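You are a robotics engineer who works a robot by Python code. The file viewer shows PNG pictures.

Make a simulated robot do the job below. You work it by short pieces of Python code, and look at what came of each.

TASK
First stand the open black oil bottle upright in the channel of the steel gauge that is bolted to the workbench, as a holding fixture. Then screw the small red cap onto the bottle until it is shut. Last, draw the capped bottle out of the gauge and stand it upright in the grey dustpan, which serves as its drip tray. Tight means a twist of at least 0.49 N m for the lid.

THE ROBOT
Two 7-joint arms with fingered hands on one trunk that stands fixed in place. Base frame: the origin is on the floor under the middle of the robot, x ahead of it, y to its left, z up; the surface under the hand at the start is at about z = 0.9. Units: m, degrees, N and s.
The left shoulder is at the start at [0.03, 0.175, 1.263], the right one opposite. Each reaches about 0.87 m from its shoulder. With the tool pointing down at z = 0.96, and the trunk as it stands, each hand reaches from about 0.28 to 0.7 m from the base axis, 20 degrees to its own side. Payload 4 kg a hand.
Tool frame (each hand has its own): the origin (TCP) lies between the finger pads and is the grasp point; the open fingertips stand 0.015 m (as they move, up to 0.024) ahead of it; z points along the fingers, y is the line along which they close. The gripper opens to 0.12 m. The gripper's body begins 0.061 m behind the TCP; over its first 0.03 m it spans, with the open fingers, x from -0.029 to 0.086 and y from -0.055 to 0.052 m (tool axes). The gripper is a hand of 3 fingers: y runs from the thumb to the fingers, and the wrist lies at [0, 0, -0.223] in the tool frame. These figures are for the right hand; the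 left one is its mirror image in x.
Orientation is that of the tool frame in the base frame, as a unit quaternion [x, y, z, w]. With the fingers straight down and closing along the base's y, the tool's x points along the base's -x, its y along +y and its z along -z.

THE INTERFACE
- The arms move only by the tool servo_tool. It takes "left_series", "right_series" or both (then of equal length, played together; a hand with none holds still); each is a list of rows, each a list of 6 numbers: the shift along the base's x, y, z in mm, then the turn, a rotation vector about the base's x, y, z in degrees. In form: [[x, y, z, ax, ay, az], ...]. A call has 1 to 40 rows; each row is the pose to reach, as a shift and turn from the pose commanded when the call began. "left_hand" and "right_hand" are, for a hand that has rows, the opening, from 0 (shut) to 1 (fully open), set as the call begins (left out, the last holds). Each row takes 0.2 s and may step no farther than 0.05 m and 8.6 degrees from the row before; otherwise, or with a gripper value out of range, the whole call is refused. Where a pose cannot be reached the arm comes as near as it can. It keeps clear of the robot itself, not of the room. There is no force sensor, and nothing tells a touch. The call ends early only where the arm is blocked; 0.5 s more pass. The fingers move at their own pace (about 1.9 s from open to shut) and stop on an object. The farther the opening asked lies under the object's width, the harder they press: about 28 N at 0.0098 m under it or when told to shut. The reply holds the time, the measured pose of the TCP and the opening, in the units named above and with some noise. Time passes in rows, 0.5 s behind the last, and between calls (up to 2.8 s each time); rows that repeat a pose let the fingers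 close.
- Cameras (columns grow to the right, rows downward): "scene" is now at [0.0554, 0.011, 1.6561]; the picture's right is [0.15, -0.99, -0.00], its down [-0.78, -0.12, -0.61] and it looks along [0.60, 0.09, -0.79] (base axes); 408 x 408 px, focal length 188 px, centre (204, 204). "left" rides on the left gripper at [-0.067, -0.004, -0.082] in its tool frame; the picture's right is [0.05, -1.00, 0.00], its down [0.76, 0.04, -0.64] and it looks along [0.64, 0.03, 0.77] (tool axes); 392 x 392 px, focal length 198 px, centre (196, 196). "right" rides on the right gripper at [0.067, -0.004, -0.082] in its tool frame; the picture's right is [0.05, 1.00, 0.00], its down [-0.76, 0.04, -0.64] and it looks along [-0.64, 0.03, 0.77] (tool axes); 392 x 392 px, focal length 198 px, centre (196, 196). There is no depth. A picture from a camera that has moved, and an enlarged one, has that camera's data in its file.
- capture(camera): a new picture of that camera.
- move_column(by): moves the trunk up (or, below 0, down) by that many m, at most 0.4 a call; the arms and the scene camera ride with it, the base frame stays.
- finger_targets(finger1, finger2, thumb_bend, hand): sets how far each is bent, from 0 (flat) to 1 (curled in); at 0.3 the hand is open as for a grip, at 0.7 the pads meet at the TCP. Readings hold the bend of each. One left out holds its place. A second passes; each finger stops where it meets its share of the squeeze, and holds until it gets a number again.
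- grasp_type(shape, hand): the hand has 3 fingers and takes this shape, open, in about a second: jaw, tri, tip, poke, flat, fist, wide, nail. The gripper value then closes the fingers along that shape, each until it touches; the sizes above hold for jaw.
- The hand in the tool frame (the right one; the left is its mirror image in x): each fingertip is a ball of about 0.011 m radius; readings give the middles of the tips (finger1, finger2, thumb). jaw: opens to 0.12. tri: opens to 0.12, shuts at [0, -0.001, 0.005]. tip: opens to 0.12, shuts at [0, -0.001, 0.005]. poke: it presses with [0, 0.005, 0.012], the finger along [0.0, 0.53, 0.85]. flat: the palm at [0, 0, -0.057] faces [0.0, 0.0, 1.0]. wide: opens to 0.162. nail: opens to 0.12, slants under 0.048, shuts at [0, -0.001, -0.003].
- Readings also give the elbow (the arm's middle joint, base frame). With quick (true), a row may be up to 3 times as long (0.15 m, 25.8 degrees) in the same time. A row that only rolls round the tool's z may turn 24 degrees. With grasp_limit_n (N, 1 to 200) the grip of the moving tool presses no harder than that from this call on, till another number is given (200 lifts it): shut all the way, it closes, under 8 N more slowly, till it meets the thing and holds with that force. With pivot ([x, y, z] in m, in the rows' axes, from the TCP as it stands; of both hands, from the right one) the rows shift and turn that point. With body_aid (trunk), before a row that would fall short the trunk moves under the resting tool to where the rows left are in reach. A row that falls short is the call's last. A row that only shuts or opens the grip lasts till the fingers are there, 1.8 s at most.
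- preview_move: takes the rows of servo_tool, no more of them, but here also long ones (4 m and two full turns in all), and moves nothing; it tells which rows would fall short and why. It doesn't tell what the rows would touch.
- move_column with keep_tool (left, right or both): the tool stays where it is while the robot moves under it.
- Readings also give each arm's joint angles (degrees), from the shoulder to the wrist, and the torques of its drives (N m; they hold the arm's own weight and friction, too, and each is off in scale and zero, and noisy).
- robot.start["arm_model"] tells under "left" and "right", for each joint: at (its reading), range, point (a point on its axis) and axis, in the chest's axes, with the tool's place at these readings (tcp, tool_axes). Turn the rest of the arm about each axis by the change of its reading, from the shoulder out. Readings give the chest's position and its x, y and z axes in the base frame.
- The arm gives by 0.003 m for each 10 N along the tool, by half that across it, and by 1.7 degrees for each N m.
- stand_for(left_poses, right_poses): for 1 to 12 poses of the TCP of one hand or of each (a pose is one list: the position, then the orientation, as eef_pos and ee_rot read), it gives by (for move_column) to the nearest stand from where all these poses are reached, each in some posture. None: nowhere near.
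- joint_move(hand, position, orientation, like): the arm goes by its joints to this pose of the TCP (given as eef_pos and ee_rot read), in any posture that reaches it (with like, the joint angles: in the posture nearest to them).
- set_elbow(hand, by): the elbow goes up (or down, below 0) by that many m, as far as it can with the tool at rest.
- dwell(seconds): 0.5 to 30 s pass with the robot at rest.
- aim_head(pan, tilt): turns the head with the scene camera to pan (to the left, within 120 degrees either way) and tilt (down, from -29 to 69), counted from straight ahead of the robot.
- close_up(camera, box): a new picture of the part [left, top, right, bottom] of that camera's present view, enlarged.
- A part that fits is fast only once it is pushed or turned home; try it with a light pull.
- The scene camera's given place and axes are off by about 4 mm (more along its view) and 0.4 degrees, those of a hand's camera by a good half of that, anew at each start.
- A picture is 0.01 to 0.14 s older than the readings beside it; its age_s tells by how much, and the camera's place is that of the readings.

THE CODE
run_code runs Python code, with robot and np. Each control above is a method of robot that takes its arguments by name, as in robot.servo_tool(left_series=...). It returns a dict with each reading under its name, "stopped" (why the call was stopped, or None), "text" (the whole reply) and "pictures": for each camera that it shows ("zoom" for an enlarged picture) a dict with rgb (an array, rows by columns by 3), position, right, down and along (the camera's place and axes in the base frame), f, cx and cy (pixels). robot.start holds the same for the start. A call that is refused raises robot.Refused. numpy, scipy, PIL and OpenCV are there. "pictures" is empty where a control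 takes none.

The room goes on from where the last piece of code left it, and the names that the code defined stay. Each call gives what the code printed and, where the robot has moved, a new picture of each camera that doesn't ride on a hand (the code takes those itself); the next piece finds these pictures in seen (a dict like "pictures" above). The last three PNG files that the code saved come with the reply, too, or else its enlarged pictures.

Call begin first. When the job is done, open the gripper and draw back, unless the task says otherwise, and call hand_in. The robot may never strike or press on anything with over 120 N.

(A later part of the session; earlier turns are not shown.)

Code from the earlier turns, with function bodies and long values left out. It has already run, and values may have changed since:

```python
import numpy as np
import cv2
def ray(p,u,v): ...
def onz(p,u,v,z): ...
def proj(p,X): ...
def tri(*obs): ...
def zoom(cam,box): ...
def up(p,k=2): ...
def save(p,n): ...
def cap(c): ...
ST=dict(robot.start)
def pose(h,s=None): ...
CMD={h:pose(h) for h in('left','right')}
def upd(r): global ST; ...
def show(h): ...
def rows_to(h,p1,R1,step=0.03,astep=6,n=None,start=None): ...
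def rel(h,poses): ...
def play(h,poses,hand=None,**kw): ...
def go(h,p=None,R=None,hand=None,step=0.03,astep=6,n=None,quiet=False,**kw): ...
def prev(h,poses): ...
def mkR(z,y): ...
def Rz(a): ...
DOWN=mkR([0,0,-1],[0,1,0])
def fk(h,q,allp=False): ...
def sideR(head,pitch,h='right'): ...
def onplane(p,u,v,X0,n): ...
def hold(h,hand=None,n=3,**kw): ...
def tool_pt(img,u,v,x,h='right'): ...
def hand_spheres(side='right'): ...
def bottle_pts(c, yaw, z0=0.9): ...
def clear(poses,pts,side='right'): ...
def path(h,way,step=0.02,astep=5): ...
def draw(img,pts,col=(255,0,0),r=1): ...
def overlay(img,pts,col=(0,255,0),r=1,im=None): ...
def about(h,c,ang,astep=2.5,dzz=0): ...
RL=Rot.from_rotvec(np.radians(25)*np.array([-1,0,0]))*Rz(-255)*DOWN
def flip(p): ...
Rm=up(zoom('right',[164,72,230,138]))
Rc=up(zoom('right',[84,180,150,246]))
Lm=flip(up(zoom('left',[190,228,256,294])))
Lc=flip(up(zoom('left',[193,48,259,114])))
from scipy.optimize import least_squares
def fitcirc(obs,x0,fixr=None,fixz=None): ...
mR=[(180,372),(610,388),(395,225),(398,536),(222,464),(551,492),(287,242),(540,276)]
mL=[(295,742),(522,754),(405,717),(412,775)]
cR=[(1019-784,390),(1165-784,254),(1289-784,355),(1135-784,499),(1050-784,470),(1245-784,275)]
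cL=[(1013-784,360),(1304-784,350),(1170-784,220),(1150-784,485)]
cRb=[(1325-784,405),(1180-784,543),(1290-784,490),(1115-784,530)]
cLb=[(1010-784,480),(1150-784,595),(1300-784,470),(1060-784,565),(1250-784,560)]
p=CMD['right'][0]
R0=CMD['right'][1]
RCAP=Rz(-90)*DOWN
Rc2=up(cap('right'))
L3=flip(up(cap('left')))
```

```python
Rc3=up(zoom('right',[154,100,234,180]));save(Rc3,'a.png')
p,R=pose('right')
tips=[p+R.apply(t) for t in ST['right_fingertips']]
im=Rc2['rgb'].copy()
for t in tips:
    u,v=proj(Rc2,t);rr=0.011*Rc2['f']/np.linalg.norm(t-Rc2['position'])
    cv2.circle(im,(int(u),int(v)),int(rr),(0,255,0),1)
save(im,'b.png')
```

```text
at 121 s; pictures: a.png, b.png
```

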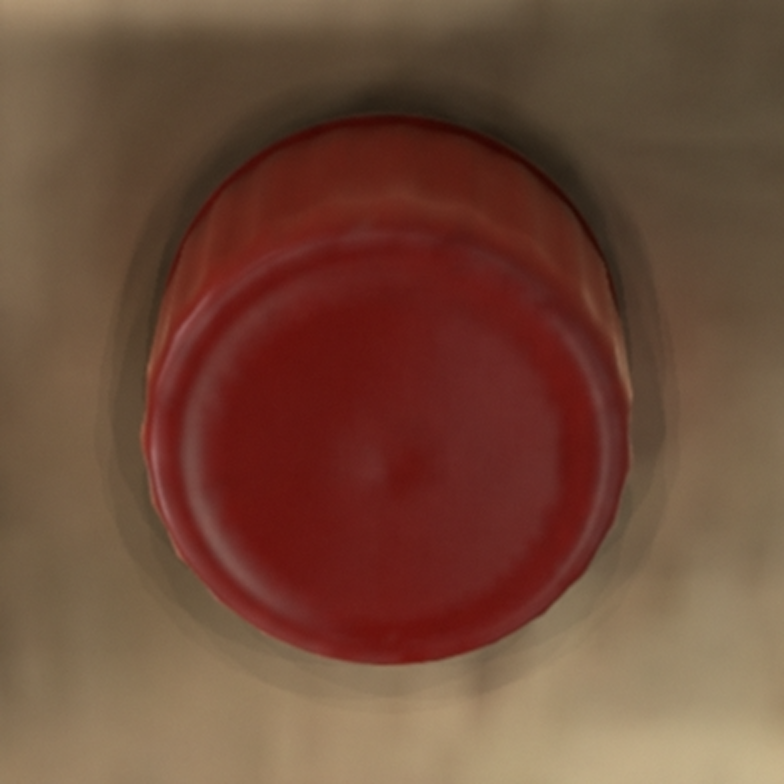

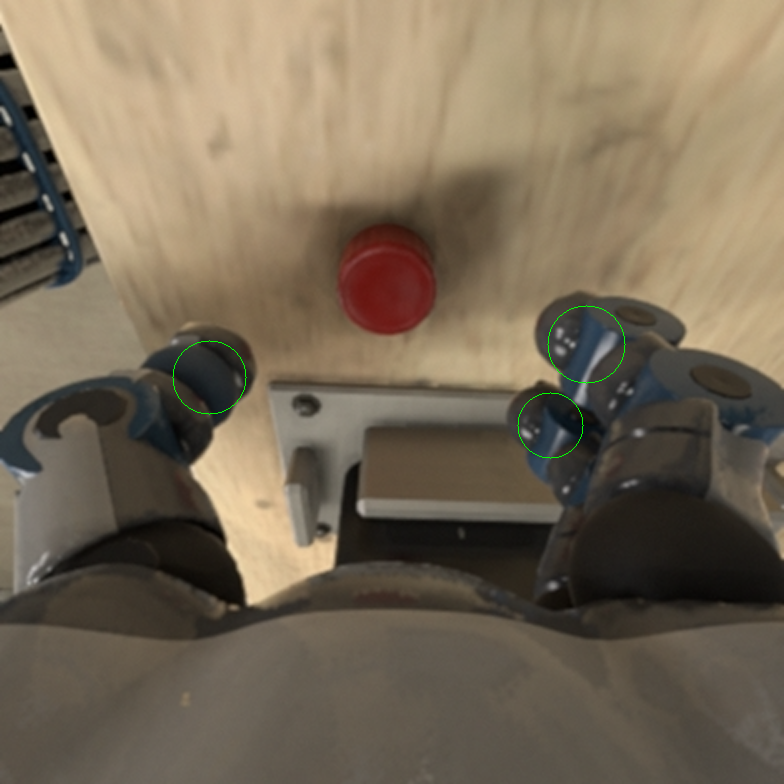

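```python
c3=[(143,440),(632,440),(390,664),(180,558),(585,575),(280,640),(500,640)]
c3b=[(392,113),(230,175),(555,178),(175,255),(608,262)]
print('top',fitcirc([(Rc3,c3),(Rc,cR)],[0.606,0.077,0.92,0.019]))
print('top',fitcirc([(Rc3,c3),(Rc,cR),(Lc,cL)],[0.606,0.077,0.92,0.019]))
print('bot',fitcirc([(Rc3,c3b),(Rc,cRb)],[0.606,0.077,0.90,0.019]))
print(tri((Rc3,388,462),(Rc,1154-784,373)))
for z in (0.917,0.920,0.923): print(z,onz(Rc3,388,462,z))
```

```text
top (array([0.6093, 0.0801, 0.9194, 0.0188]), np.float64(1.28))
top (array([0.6097, 0.0806, 0.9181, 0.0193]), np.float64(1.79))
bot (array([0.6091, 0.0804, 0.9009, 0.0195]), np.float64(0.79))
(array([0.60921261, 0.08007415, 0.92030874]), [0.0009180920865660141, 0.0009180920865660881])
0.917 [0.60840686 0.07885238 0.917     ]
0.92 [0.60837471 0.08033632 0.92      ]
0.923 [0.60834256 0.08182027 0.923     ]
at 121 s; pictures: none, as the robot has not moved
```

```python
go('right',[0.6072,0.0803,0.95],RCAP,step=0.012,hand=0.46)
go('right',[0.6072,0.0803,0.924],RCAP,step=0.007)
print(ST['right_fingertips'])
u,v=proj(cap('left'),[0.608,0.08,0.925])
L4=flip(up(zoom('left',[u-33,v-33,u+33,v+33])));save(L4,'b.png')
save(up(cap('right')),'a.png')
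save(up(zoom('scene',[185,170,230,215])),'c.png')
```

```text
right pos [0.6072 0.08   0.953 ] err mm [ 0.  -0.3  3. ] rot err [-0.08  0.08  0.08] gap 0.0551 
   q [-31.7, 81.9, -30.4, 36.2, 12.4, 72.8, 19.8] tau [-5.88, -18.98, -1.26, -5.73, 0.07, -0.07, 0.06] elbow [0.3263, -0.0296, 1.2336] stopped None
right pos [0.6063 0.0798 0.9259] err mm [-0.9 -0.5  1.9] rot err [-0.08  0.08  0.08] gap 0.0543 
   q [-30.9, 84.3, -29.9, 36.1, 12.4, 70.3, 19.9] tau [-5.94, -19.45, -1.48, -5.62, 0.07, -0.14, 0.05] elbow [0.3255, -0.0293, 1.2207] stopped None
[[0.0147, 0.0378, 0.0048], [-0.0145, 0.0378, 0.0049], [0.0001, -0.0403, 0.0043]]
at 123 s; pictures: scene, b.png, a.png, c.png
```

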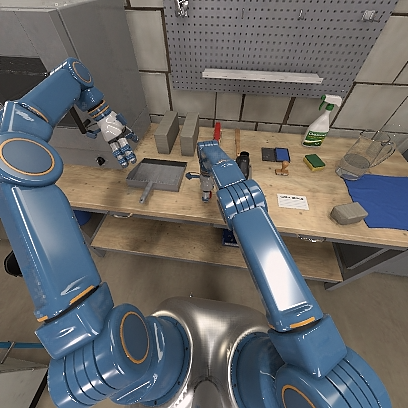

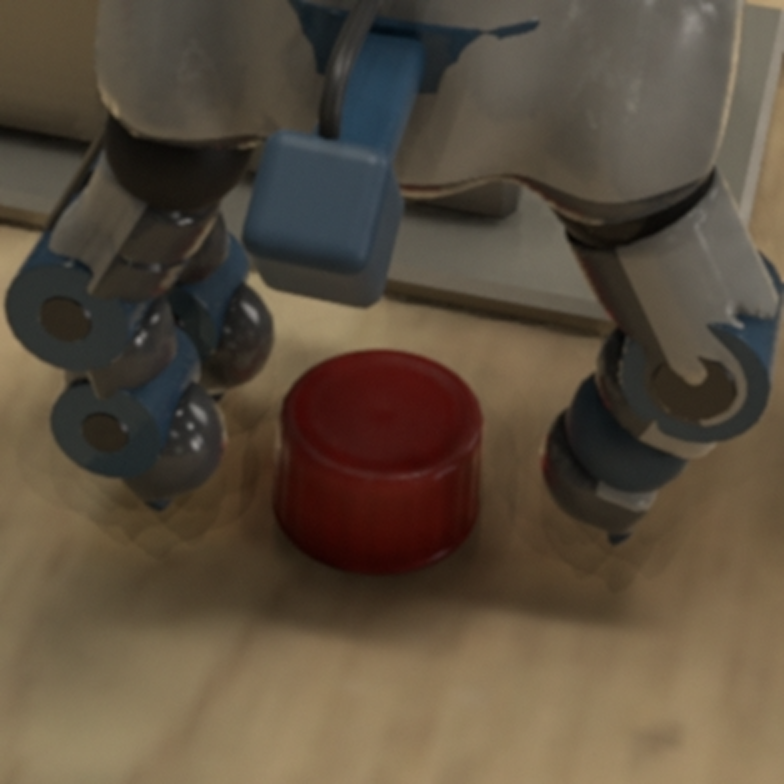

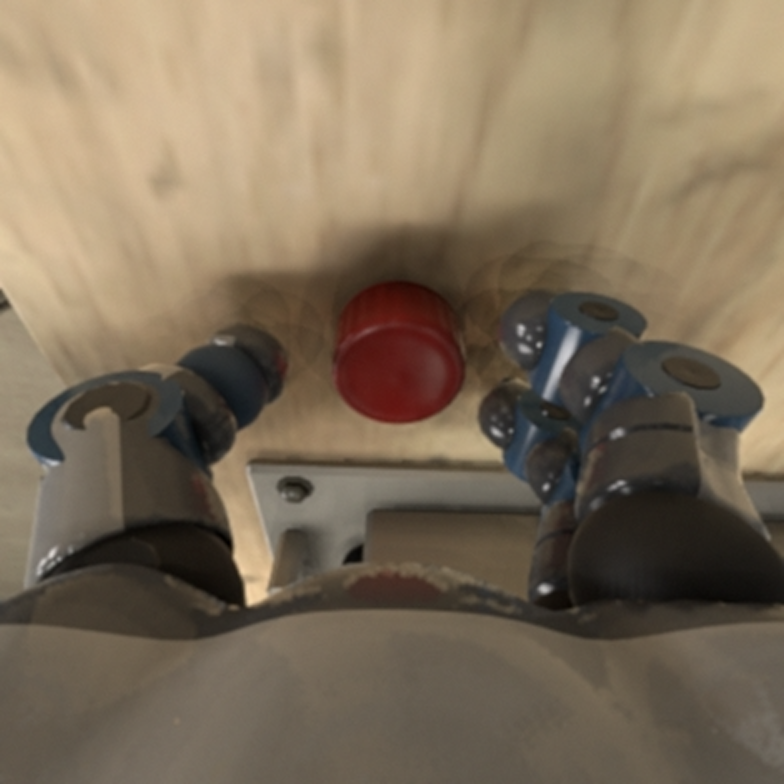

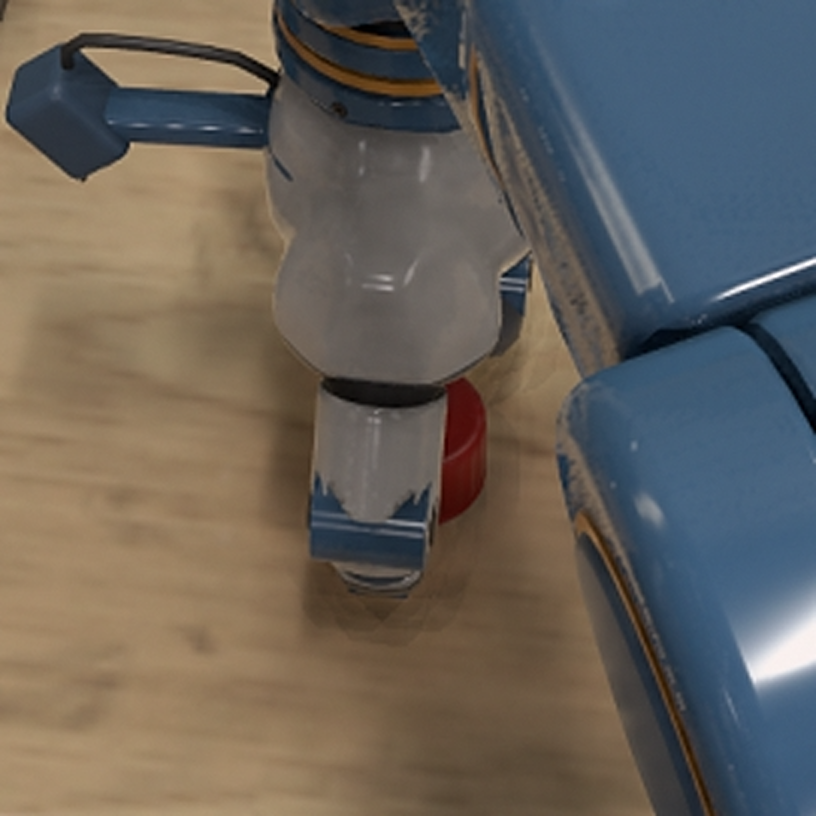

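```python
for z in (0.921,0.9185,0.917):
    go('right',[0.6078,0.0805,z],RCAP,n=2,quiet=True)
    print(z,ST['right_eef_pos'],ST['right_joint torques'],ST['right_fingertips'])
    if ST['right_joint torques'][1]>-17.8: break
L4=flip(up(zoom('left',[u-33,v-33,u+33,v+33])));save(L4,'b.png')
```

```text
0.921 [0.6078, 0.0813, 0.9224] [-5.94, -19.41, -1.28, -5.71, 0.09, -0.06, 0.06] [[0.0147, 0.0378, 0.0048], [-0.0145, 0.0378, 0.0049], [0.0001, -0.0403, 0.0043]]
0.9185 [0.607, 0.08, 0.9207] [-6.64, -19.94, -1.32, -5.6, 0.11, -0.13, 0.01] [[0.0147, 0.0378, 0.0048], [-0.0145, 0.0378, 0.0049], [0.0001, -0.0403, 0.0043]]
0.917 [0.6075, 0.0803, 0.9205] [-5.84, -19.2, -1.4, -5.84, 0.09, -0.03, 0.08] [[0.0147, 0.0378, 0.0048], [-0.0145, 0.0378, 0.0049], [0.0001, -0.0403, 0.0043]]
at 125 s; pictures: scene, b.png
```

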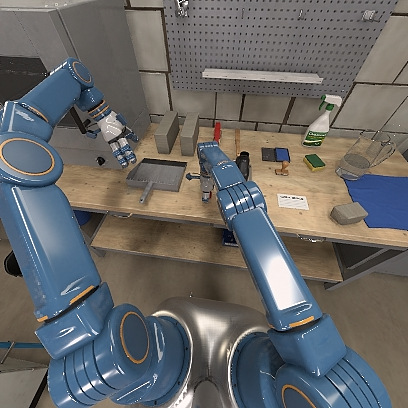

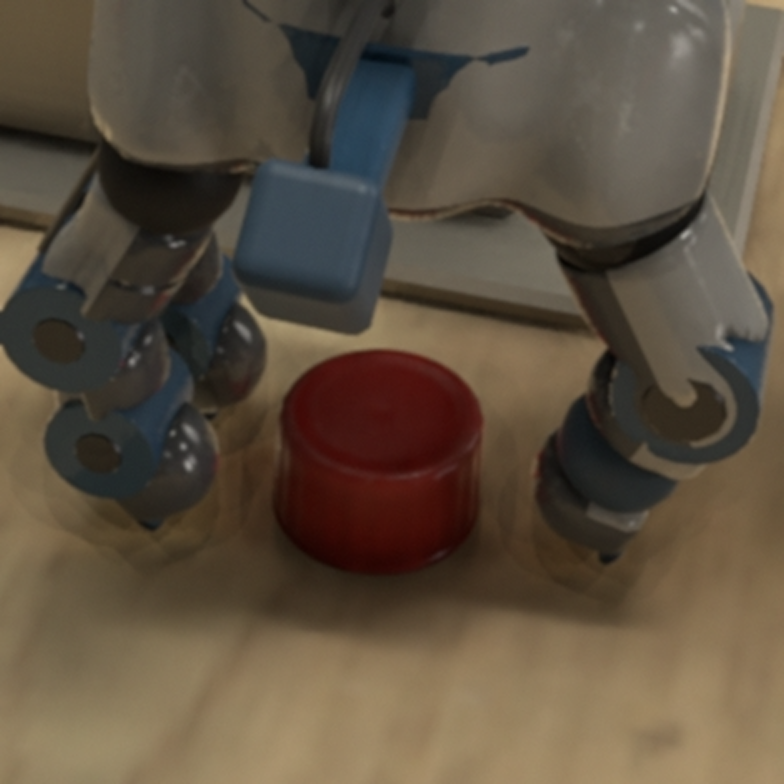

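```python
go('right',[0.6075,0.0805,0.916],RCAP,n=2)
hold('right',0.0,n=5,grasp_limit_n=8)
hold('right',0.0,n=4,grasp_limit_n=200)
show('right');PCAP=pose('right')
L4=flip(up(zoom('left',[u-33,v-33,u+33,v+33])));
Ra=up(zoom('right',[140,120,260,240]))
go('right',[0.6075,0.0805,0.95],RCAP,step=0.008)
print(ST['right_fingertips'])
Rb=up(zoom('right',[140,120,260,240]))
save(np.hstack([Ra['rgb'],Rb['rgb']]),'a.png');save(L4,'b.png')
```

```text
right pos [0.6074 0.0804 0.9192] err mm [-0.1 -0.1  3.2] rot err [-0.08  0.08  0.08] gap 0.0543 
   q [-30.4, 85.2, -29.9, 35.2, 12.4, 70.2, 20.0] tau [-5.92, -19.23, -1.27, -5.67, 0.05, 0.0, 0.09] elbow [0.327, -0.0251, 1.2123] stopped None
right gap 0.0298 tips [[0.0159, 0.026, 0.0052], [-0.016, 0.0278, 0.0059], [0.0, -0.025, 0.0027]] bend [0.6, 0.58, 0.61]
right gap 0.0289 tips [[0.0161, 0.0257, 0.0055], [-0.0161, 0.0273, 0.0037], [-0.0007, -0.0238, 0.0038]] bend [0.61, 0.6, 0.61]
right pos [0.6073 0.0804 0.9191] err mm [-0.2 -0.1  3.1] rot err [-0.08  0.08  0.08] gap 0.0289 
   q [-30.4, 85.2, -29.9, 35.2, 12.4, 70.2, 20.0] tau [-6.0, -19.35, -1.5, -5.47, 0.06, -0.07, 0.03] elbow [0.327, -0.0251, 1.2123] stopped None
right pos [0.6067 0.0799 0.9533] err mm [-0.8 -0.6  3.3] rot err [-0.08  0.08  0.08] gap 0.029 
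   q [-31.4, 82.2, -29.9, 35.3, 11.9, 73.2, 20.1] tau [-5.8, -19.04, -1.44, -5.65, 0.07, 0.02, 0.06] elbow [0.3247, -0.0294, 1.2308] stopped None
[[0.0161, 0.0257, 0.0055], [-0.0161, 0.0273, 0.0037], [-0.0007, -0.0238, 0.0038]]
at 131 s; pictures: scene, a.png, b.png
```

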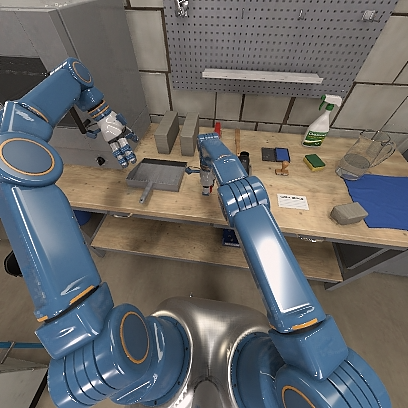

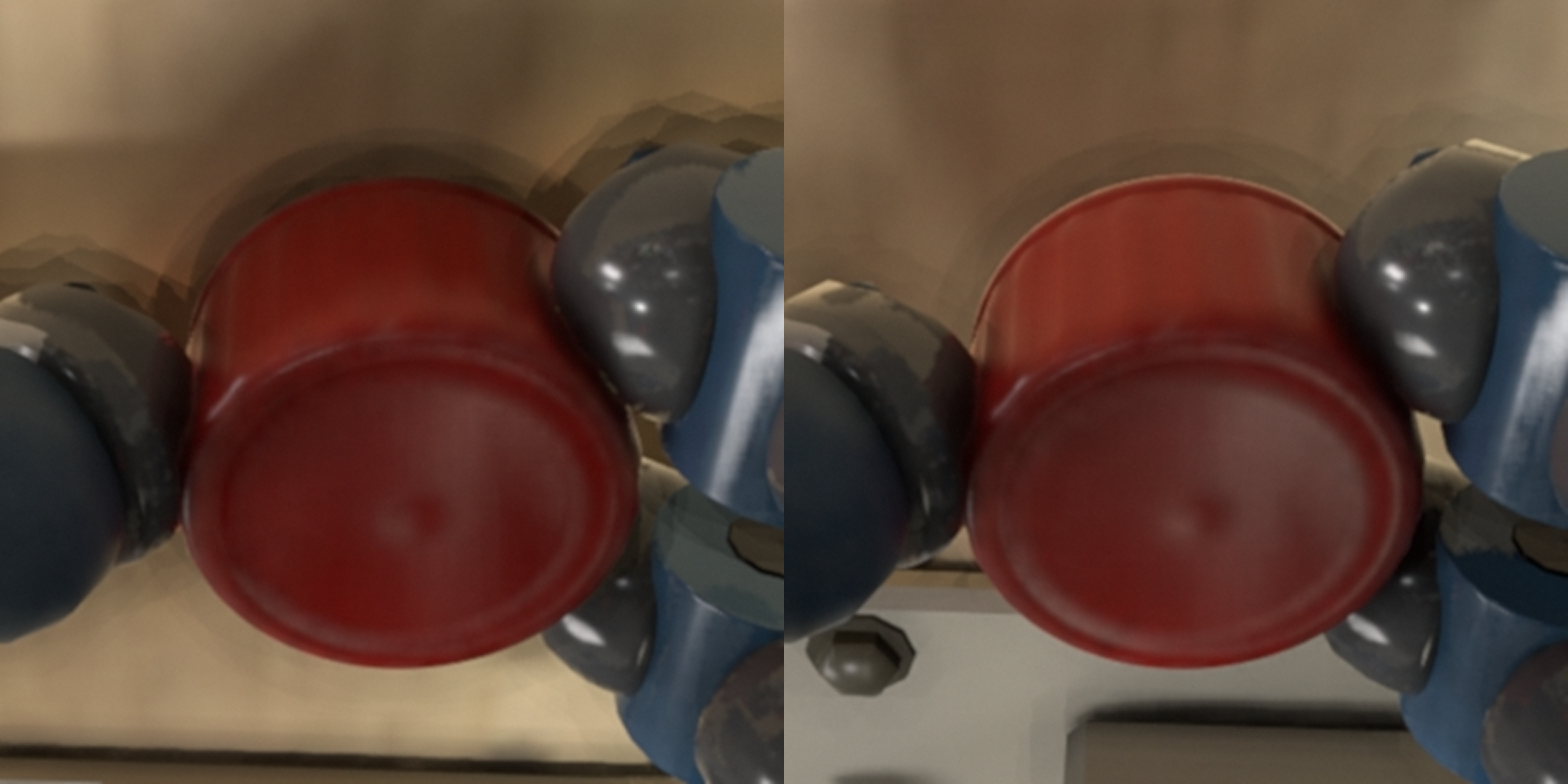

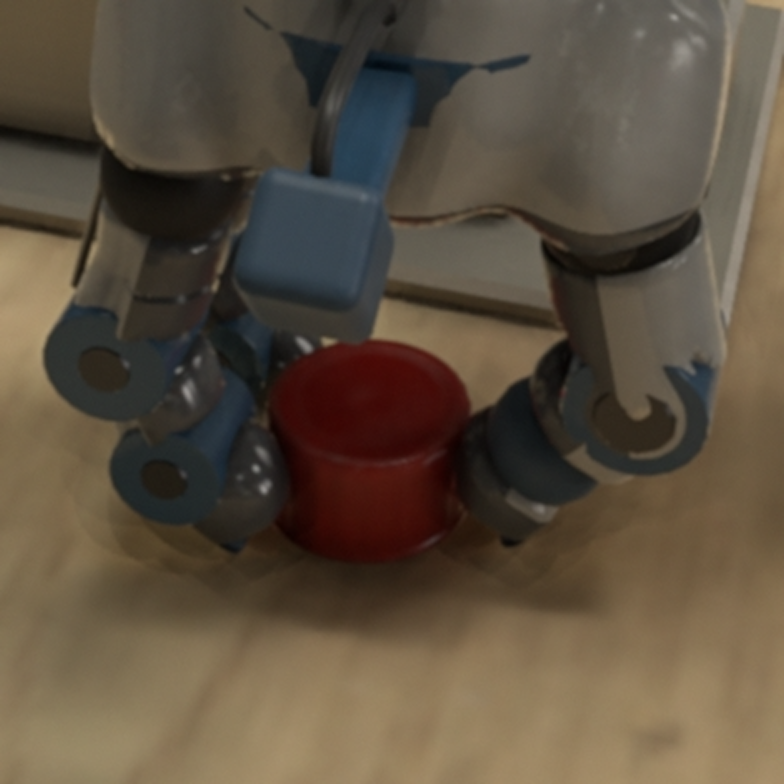

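```python
go('right',[0.60,0.075,1.0],RCAP,step=0.02,quiet=True)
r=upd(robot.move_column(by=0.18))
for h in CMD: CMD[h]=(CMD[h][0]+[0,0,0.18],CMD[h][1])
show('right');show('left');print(ST['chest position'])
MO=np.array([0.647,-0.0503,1.119])
go('right',[0.635,-0.05,1.18],RCAP,step=0.02)
go('right',[MO[0],MO[1],1.165],RCAP,step=0.01)
print(ST['chest position'])
prev('left',[(np.array([0.58,0.22,1.15]),RL),(np.array([0.60,0.16,1.10]),RL)])
```

```text
right pos [0.5992 0.0746 1.1805] err mm [-0.8 -0.4  0.5] rot err [-0.08  0.08  0.08] gap 0.0291 
   q [-34.8, 76.1, -33.0, 40.8, 14.0, 75.1, 18.6] tau [-5.55, -18.47, -1.7, -5.82, 0.05, 0.0, 0.06] elbow [0.3128, -0.0317, 1.4484] stopped None
left pos [0.5495 0.3319 1.3513] err mm [-0.5  1.9  1.3] rot err [ 0.14 -0.09  0.25] gap 0.1193 
   q [31.0, 41.3, 31.2, 49.2, -15.2, 94.2, -172.3] tau [-6.23, -18.5, 3.34, -5.58, 0.54, 0.33, 0.07] elbow [0.2475, 0.3577, 1.521] stopped None
[0.0012, 0.0004, 1.3428]
right pos [ 0.6349 -0.0509  1.1822] err mm [-0.1 -0.9  2.2] rot err [-0.    0.16  0.08] gap 0.0291 
   q [-24.2, 70.5, -33.0, 44.3, 11.7, 73.2, 6.9] tau [-6.65, -18.18, -1.63, -5.52, 0.0, -0.02, 0.1] elbow [0.3347, -0.0986, 1.462] stopped None
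right pos [ 0.6478 -0.0498  1.1669] err mm [0.8 0.5 1.9] rot err [-0.08  0.08 -0.  ] gap 0.0291 
   q [-21.4, 75.1, -32.5, 36.3, 11.9, 75.8, 7.5] tau [-6.26, -18.61, -1.42, -5.66, 0.11, -0.13, 0.01] elbow [0.342, -0.0987, 1.4318] stopped None
[0.0003, -0.0001, 1.3439]
every row is in reach
left fingertips at the last pose, as now bent (base frame): [[0.528, 0.156, 1.098], [0.536, 0.13, 1.111], [0.669, 0.177, 1.091]]
at 137 s; pictures: scene
```

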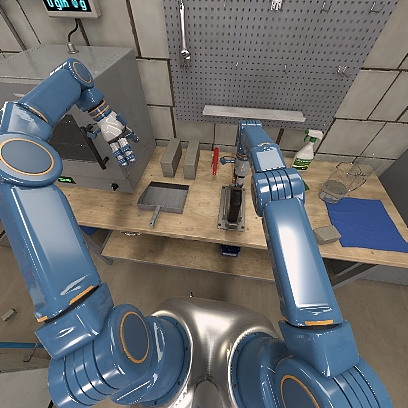

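```python
play('left',path('left',[(np.array([0.57,0.24,1.18]),RL),(np.array([0.60,0.17,1.105]),RL)],step=0.025));show('left')
Lf=cap('left');save(flip(up(Lf)),'a.png')
def lview(X,half=33):
    u,v=proj(Lf,X);return flip(up(zoom('left',[u-half,v-half,u+half,v+half])))
def roll(a,step=12,p=None):
    p0,R0=CMD['right'];p=p0 if p is None else np.array(p);n=int(np.ceil(abs(a)/step))
    return play('right',[(p0+(p-p0)*t,Rz(a*t)*R0) for t in np.linspace(0,1,n+1)[1:]])
V=[]
V.append((lview([0.647,-0.05,1.14]),pose('right'),up(zoom('right',[130,90,280,240]))))
roll(-90);show('right')
V.append((lview([0.647,-0.05,1.14]),pose('right'),up(zoom('right',[130,90,280,240]))))
save(np.hstack([v[0]['rgb'] for v in V]),'b.png');save(np.hstack([v[2]['rgb'] for v in V]),'c.png')
```

```text
left pos [0.5991 0.1723 1.1067] err mm [-0.9  2.3  1.7] rot err [ 0.21 -0.    0.23] gap 0.1193 
   q [23.0, 61.4, 26.3, 65.6, -21.5, 58.3, -162.6] tau [-6.45, -19.19, 4.27, -4.08, 0.45, 0.1, 0.08] elbow [0.3189, 0.3172, 1.431] stopped None
right pos [ 0.6464 -0.0504  1.1678] err mm [-0.6 -0.1  2.8] rot err [-0.11  0.34 -0.  ] gap 0.0293 
   q [-23.8, 77.4, -43.2, 35.3, 22.8, 77.6, 94.5] tau [-6.06, -18.85, -2.25, -4.94, 0.13, -0.12, 0.06] elbow [0.3429, -0.089, 1.4282] stopped None
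at 142 s; pictures: scene, a.png, b.png, c.png
```

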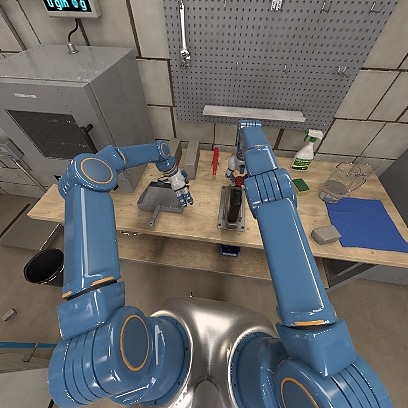

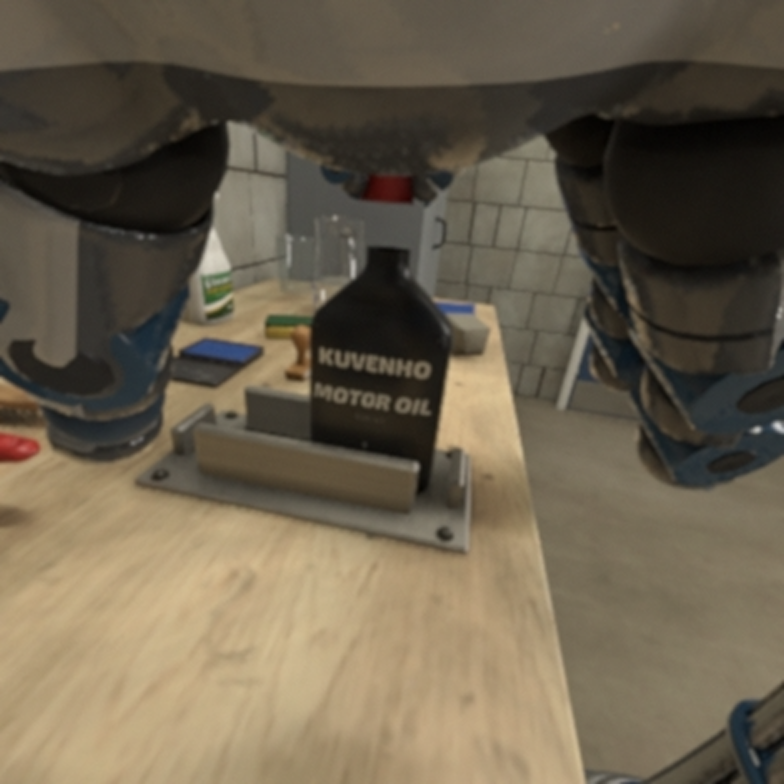

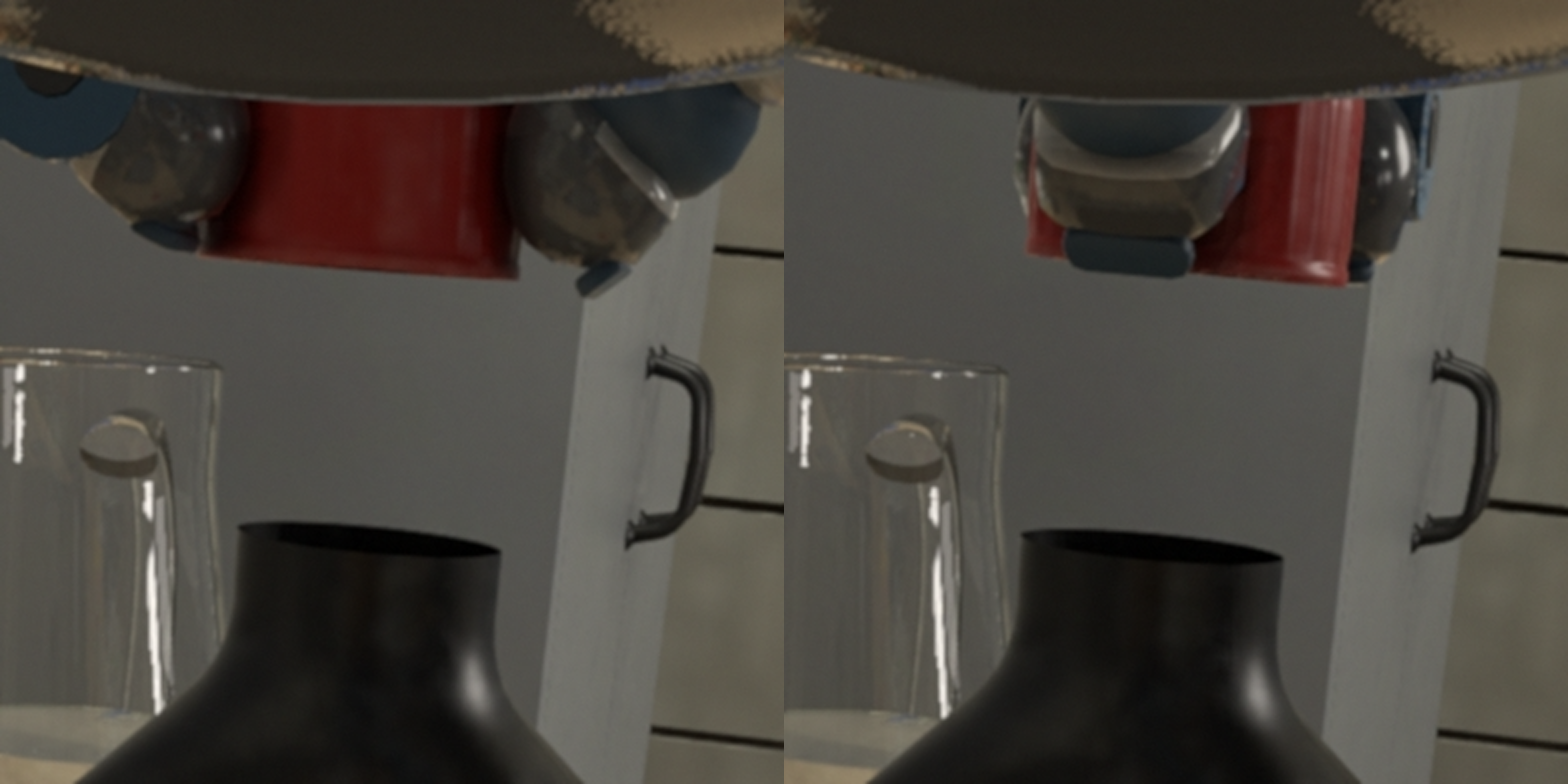

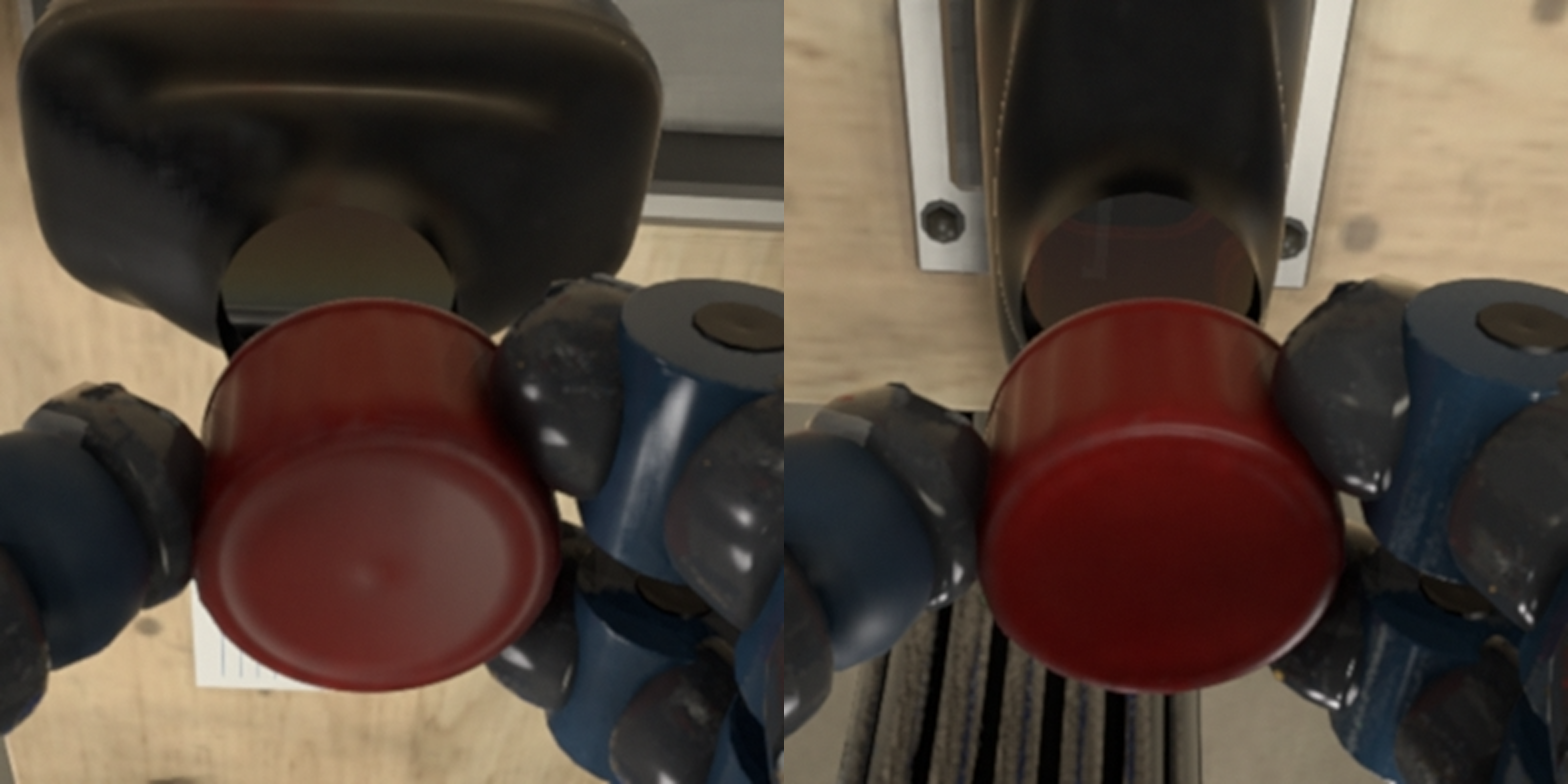

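```python
roll(180);show('right')
V.append((lview([0.647,-0.05,1.14]),pose('right'),up(zoom('right',[130,90,280,240]))))
roll(70);show('right')
V.append((lview([0.647,-0.05,1.14]),pose('right'),up(zoom('right',[130,90,280,240]))))
save(np.hstack([v[0]['rgb'] for v in V[2:]]),'b.png');save(np.hstack([v[2]['rgb'] for v in V[2:]]),'c.png')
```

```text
right pos [ 0.6472 -0.0515  1.1667] err mm [ 0.2 -1.2  1.7] rot err [-0.11  0.11 -0.11] gap 0.0289 
   q [-17.4, 73.2, -17.9, 36.6, -2.7, 75.1, -77.7] tau [-6.86, -19.49, -0.21, -5.57, 0.02, -0.11, 0.04] elbow [0.344, -0.114, 1.4334] stopped None
right pos [ 0.6467 -0.0509  1.1667] err mm [-0.3 -0.6  1.7] rot err [-0.03 -0.16  0.05] gap 0.0289 
   q [-14.1, 72.4, -6.5, 36.8, -13.8, 75.3, -144.2] tau [-6.91, -18.75, 0.49, -5.81, 0.01, 0.03, 0.12] elbow [0.347, -0.1255, 1.4362] stopped None
at 147 s; pictures: scene, b.png, c.png
```

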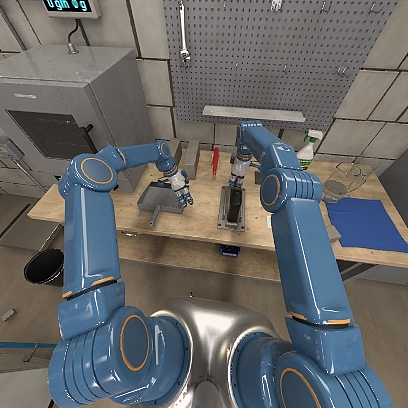

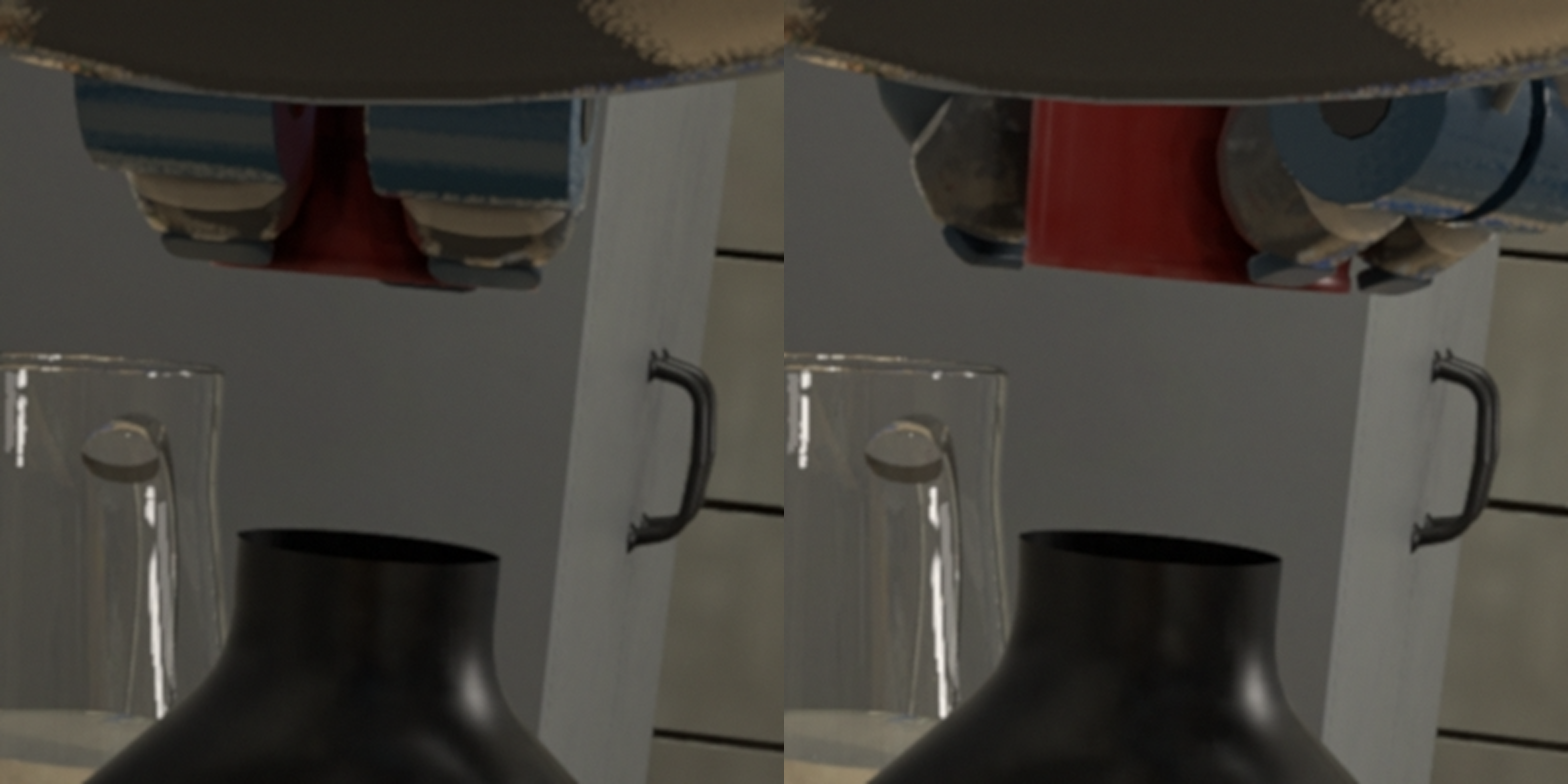

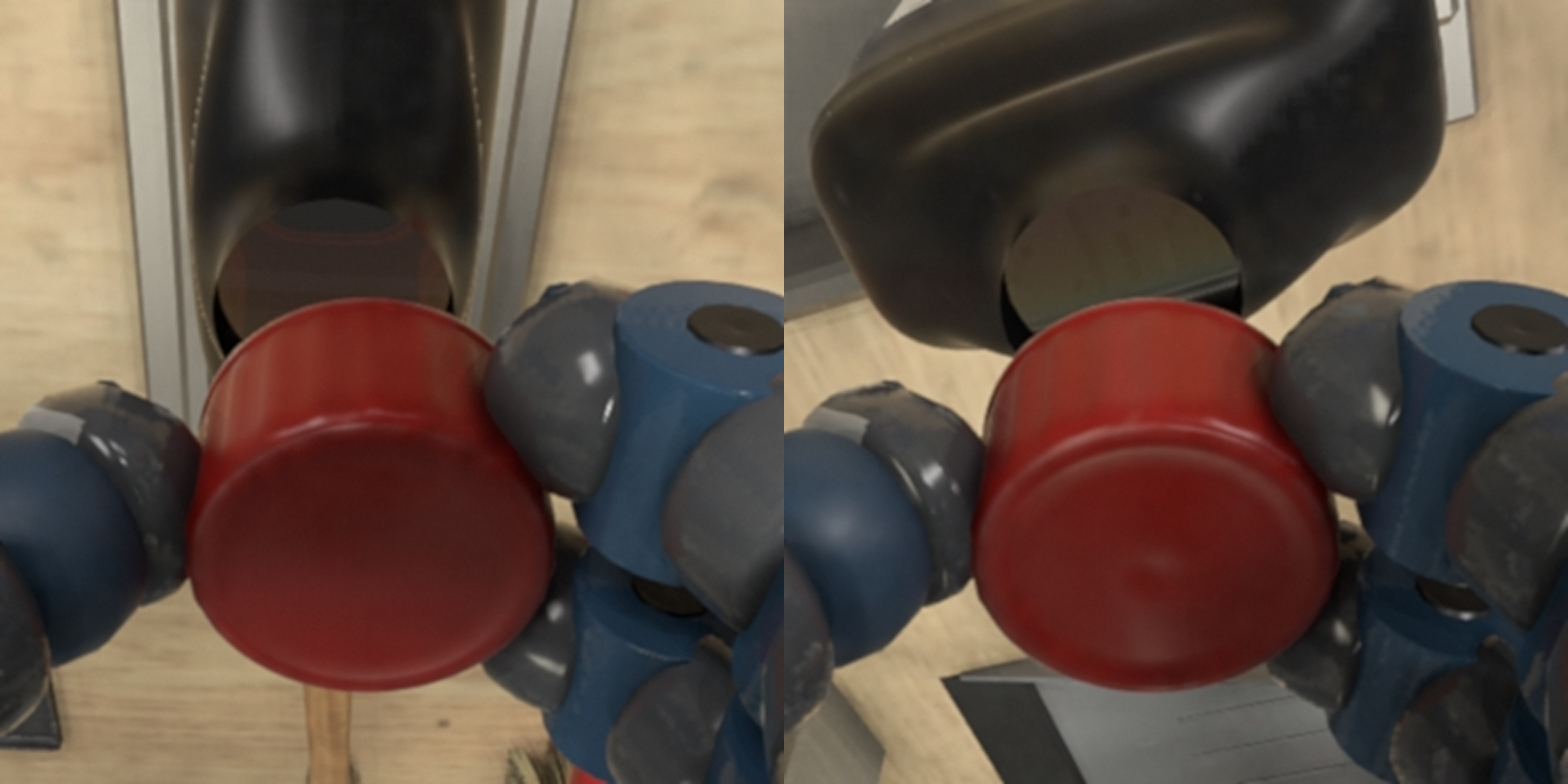

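```python
capL=[((200,255),(518,279)),((244,253),(563,287)),((208,264),(527,290)),((241,264),(566,292))]
mouL=[((238,526),(502,551)),((237,536),(499,560)),((238,535),(499,559)),((236,536),(497,560))]
A=[];b=[]
for v,c,m in zip(V,capL,mouL):
    img=v[0];p,R=v[1]
    n=np.array([0.647,-0.0503,0])-np.array([*img['position'][:2],0]);n/=np.linalg.norm(n);lat=np.array([-n[1],n[0],0])
    C=[onplane(img,*a,[0.647,-0.0503,0],n) for a in c];M=[onplane(img,*a,[0.647,-0.0503,0],n) for a in m]
    Cc=(C[0]+C[1])/2;Mc=(M[0]+M[1])/2
    print('lat diff',round((Cc-Mc)@lat*1000,2),'dz',round((Cc-Mc)[2]*1000,2),'capD',np.linalg.norm(C[0]-C[1]).round(4),'mD',np.linalg.norm(M[0]-M[1]).round(4),'Mz',Mc[2].round(4),'tcp',p)
    A.append([lat@R.apply([1,0,0]),lat@R.apply([0,1,0]),-1]);b.append((Cc-Mc)@lat-lat@(p-np.array([0.647,-0.0503,0]))-lat@R.apply([0,0,0.018]))
s=np.linalg.lstsq(np.array(A),np.array(b),rcond=None);print('cap offset x,y; mouth lat',s[0]*1000,(np.array(A)@s[0]-b)*1000,lat)
mR4=[[(218,305),(232,262),(338,203),(440,250),(459,305)],[(1021-784,305),(1040-784,245),(1145-784,193),(1250-784,250),(1263-784,295)],[(213,305),(232,252),(335,198),(438,250),(455,300)],[(1001-784,295),(1020-784,232),(1122-784,184),(1225-784,232),(1244-784,285)]]
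print(fitcirc([(v[2],m) for v,m in zip(V,mR4)],[0.647,-0.05,1.119,0.0167]))
for v,m in zip(V,mR4): print(fitcirc([(v[2],m)],[0.647,-0.05,1.119,0.0167],fixr=0.0167,fixz=1.119))
for v,a in zip(V,[(372,570),(1162-784,570),(370,570),(1152-784,570)]):
    p,R=v[1];X=onz(v[2],*a,p[2]+0.002);print(R.inv().apply(X-p).round(4))
```

```text
lat diff 4.01 dz 31.6 capD 0.0395 mD 0.0344 Mz 1.1223 tcp [ 0.6465 -0.0514  1.1665]
lat diff -1.73 dz 32.84 capD 0.0397 mD 0.0341 Mz 1.1216 tcp [ 0.6464 -0.0504  1.1678]
lat diff 2.71 dz 31.55 capD 0.0396 mD 0.034 Mz 1.1217 tcp [ 0.6472 -0.0515  1.1667]
lat diff -2.0 dz 31.96 capD 0.0404 mD 0.034 Mz 1.1217 tcp [ 0.6467 -0.0509  1.1667]
cap offset x,y; mouth lat [-1.19469399  3.93058659 -1.00023003] [-0.11294668  0.09574563  0.13713935 -0.1199383 ] [0.98194899 0.18914591 0.        ]
(array([ 0.6473, -0.0515,  1.1178,  0.0167]), np.float64(0.91))
(array([ 0.6467, -0.0513,  1.119 ,  0.0167]), np.float64(0.3))
(array([ 0.6483, -0.0507,  1.119 ,  0.0167]), np.float64(0.22))
(array([ 0.647 , -0.0521,  1.119 ,  0.0167]), np.float64(0.23))
(array([ 0.6473, -0.0518,  1.119 ,  0.0167]), np.float64(0.15))
[-0.0013  0.0039 -0.002 ]
[ 0.      0.0018 -0.002 ]
[-0.0019  0.0035 -0.002 ]
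[-0.004   0.0027 -0.002 ]
at 147 s; pictures: none, as the robot has not moved
```

```python
CO=np.array([-0.0013,0.0038,0]);MO=np.array([0.6464,-0.0513])
def cappose(yaw,z,off=(0,0)):
    R=Rz(yaw)*DOWN;return np.array([MO[0]+off[0],MO[1]+off[1],z])-R.apply(CO),R
YAW=70
go('right',*cappose(YAW,1.145),step=0.006)
go('right',*cappose(YAW,1.136),step=0.003)
def capnow():
    p,R=pose('right');return (p+R.apply(CO)).round(4)
print(capnow())
La=lview([0.647,-0.05,1.125]);Ra=up(zoom('right',[130,90,280,240]))
save(np.hstack([La['rgb'],Ra['rgb']]),'a.png')
save(up(zoom('scene',[215,160,260,205])),'b.png')
```

```text
right pos [ 0.6502 -0.0542  1.1482] err mm [ 0.7 -0.4  3.2] rot err [ 0.07 -0.09 -0.11] gap 0.0289 
   q [-13.1, 74.4, -6.5, 35.7, -13.9, 74.3, -144.5] tau [-6.39, -18.63, 0.64, -5.51, 0.04, -0.11, 0.02] elbow [0.3534, -0.1269, 1.4196] stopped None
right pos [ 0.6503 -0.0532  1.138 ] err mm [0.8 0.6 2. ] rot err [ 0.04 -0.25 -0.11] gap 0.0289 
   q [-12.9, 75.0, -6.4, 36.3, -14.0, 73.0, -144.3] tau [-6.44, -18.89, 0.62, -5.18, 0.04, -0.13, 0.06] elbow [0.3549, -0.1246, 1.4177] stopped None
[ 0.6472 -0.0507  1.138 ]
at 149 s; pictures: scene, a.png, b.png
```

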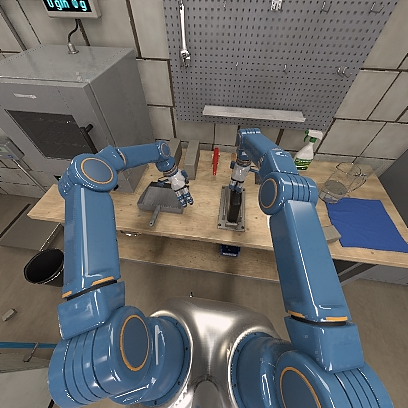

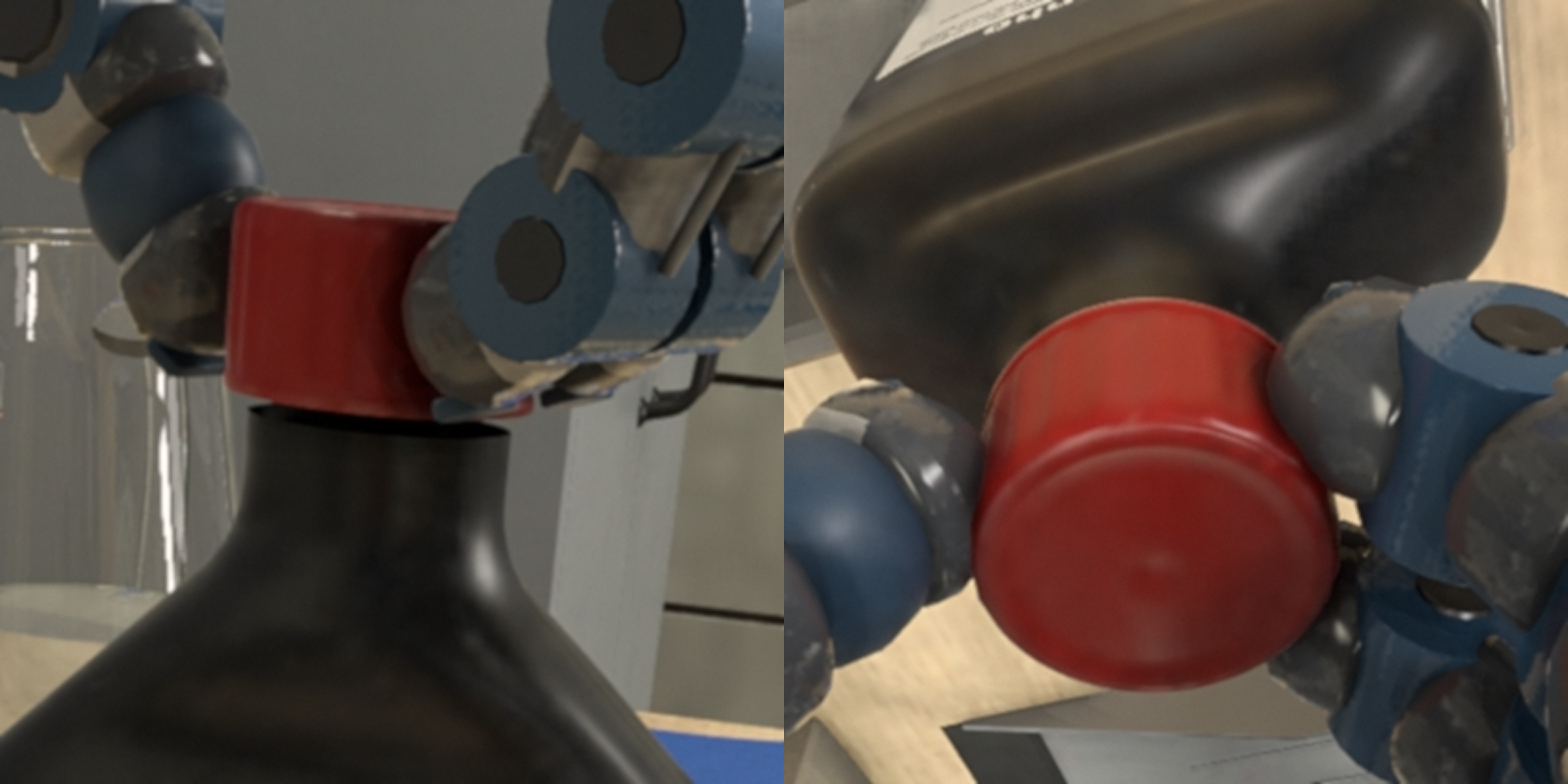

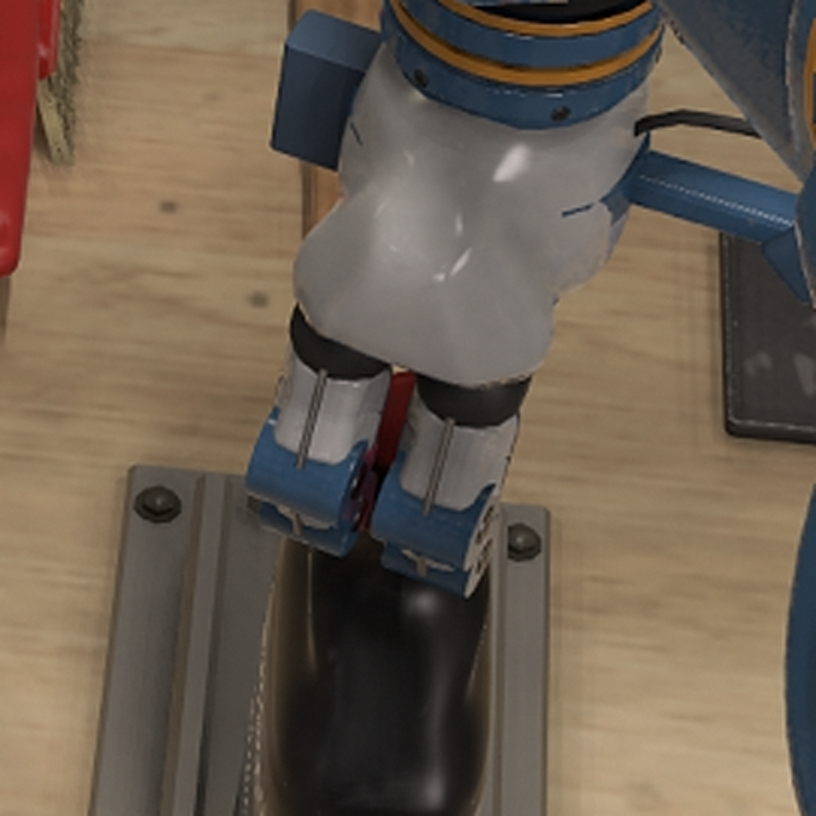

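```python
def taus(n=4):
    T=[ST['right_joint torques']];P=[ST['right_eef_pos']]
    for i in range(n-1):
        r=upd(robot.dwell(seconds=0.5));T.append(r['right_joint torques']);P.append(r['right_eef_pos'])
    return np.mean(T,0).round(2),np.mean(P,0).round(4)
T0,P0=taus(5);print('free',T0,P0)
for z in np.arange(1.134,1.111,-0.002):
    go('right',*cappose(YAW,z),n=1,quiet=True)
    T,P=taus(2);print(round(z,4),P,round((P[2]-z)*1000,1),(T-T0).round(2),ST['right_fingertips'][2])
    if T[1]-T0[1]>2.2 or P[2]-z>0.0045: break
La=lview([0.647,-0.05,1.125]);Ra=up(zoom('right',[130,90,280,240]))
save(np.hstack([La['rgb'],Ra['rgb']]),'a.png')
```

```text
free [ -6.58 -19.14   0.61  -5.48   0.05  -0.06   0.06] [ 0.6502 -0.0531  1.1381]
1.134 [ 0.6482 -0.0533  1.1352] 1.2 [ 0.14  0.06 -0.11 -0.07  0.   -0.02 -0.02] [0.0005, -0.0247, 0.0023]
1.132 [ 0.6492 -0.0544  1.1334] 1.4 [-0.38 -0.37  0.21 -0.07  0.14 -0.18  0.  ] [0.0005, -0.0247, 0.0023]
1.13 [ 0.6508 -0.0544  1.1315] 1.5 [ 0.12  1.03  0.13 -0.08  0.07 -0.46 -0.03] [0.0005, -0.0247, 0.0023]
1.128 [ 0.6507 -0.0545  1.1313] 3.3 [ 0.62  2.68 -0.11  0.87  0.03 -0.54 -0.02] [0.0005, -0.0247, 0.0023]
at 155 s; pictures: scene, a.png
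```

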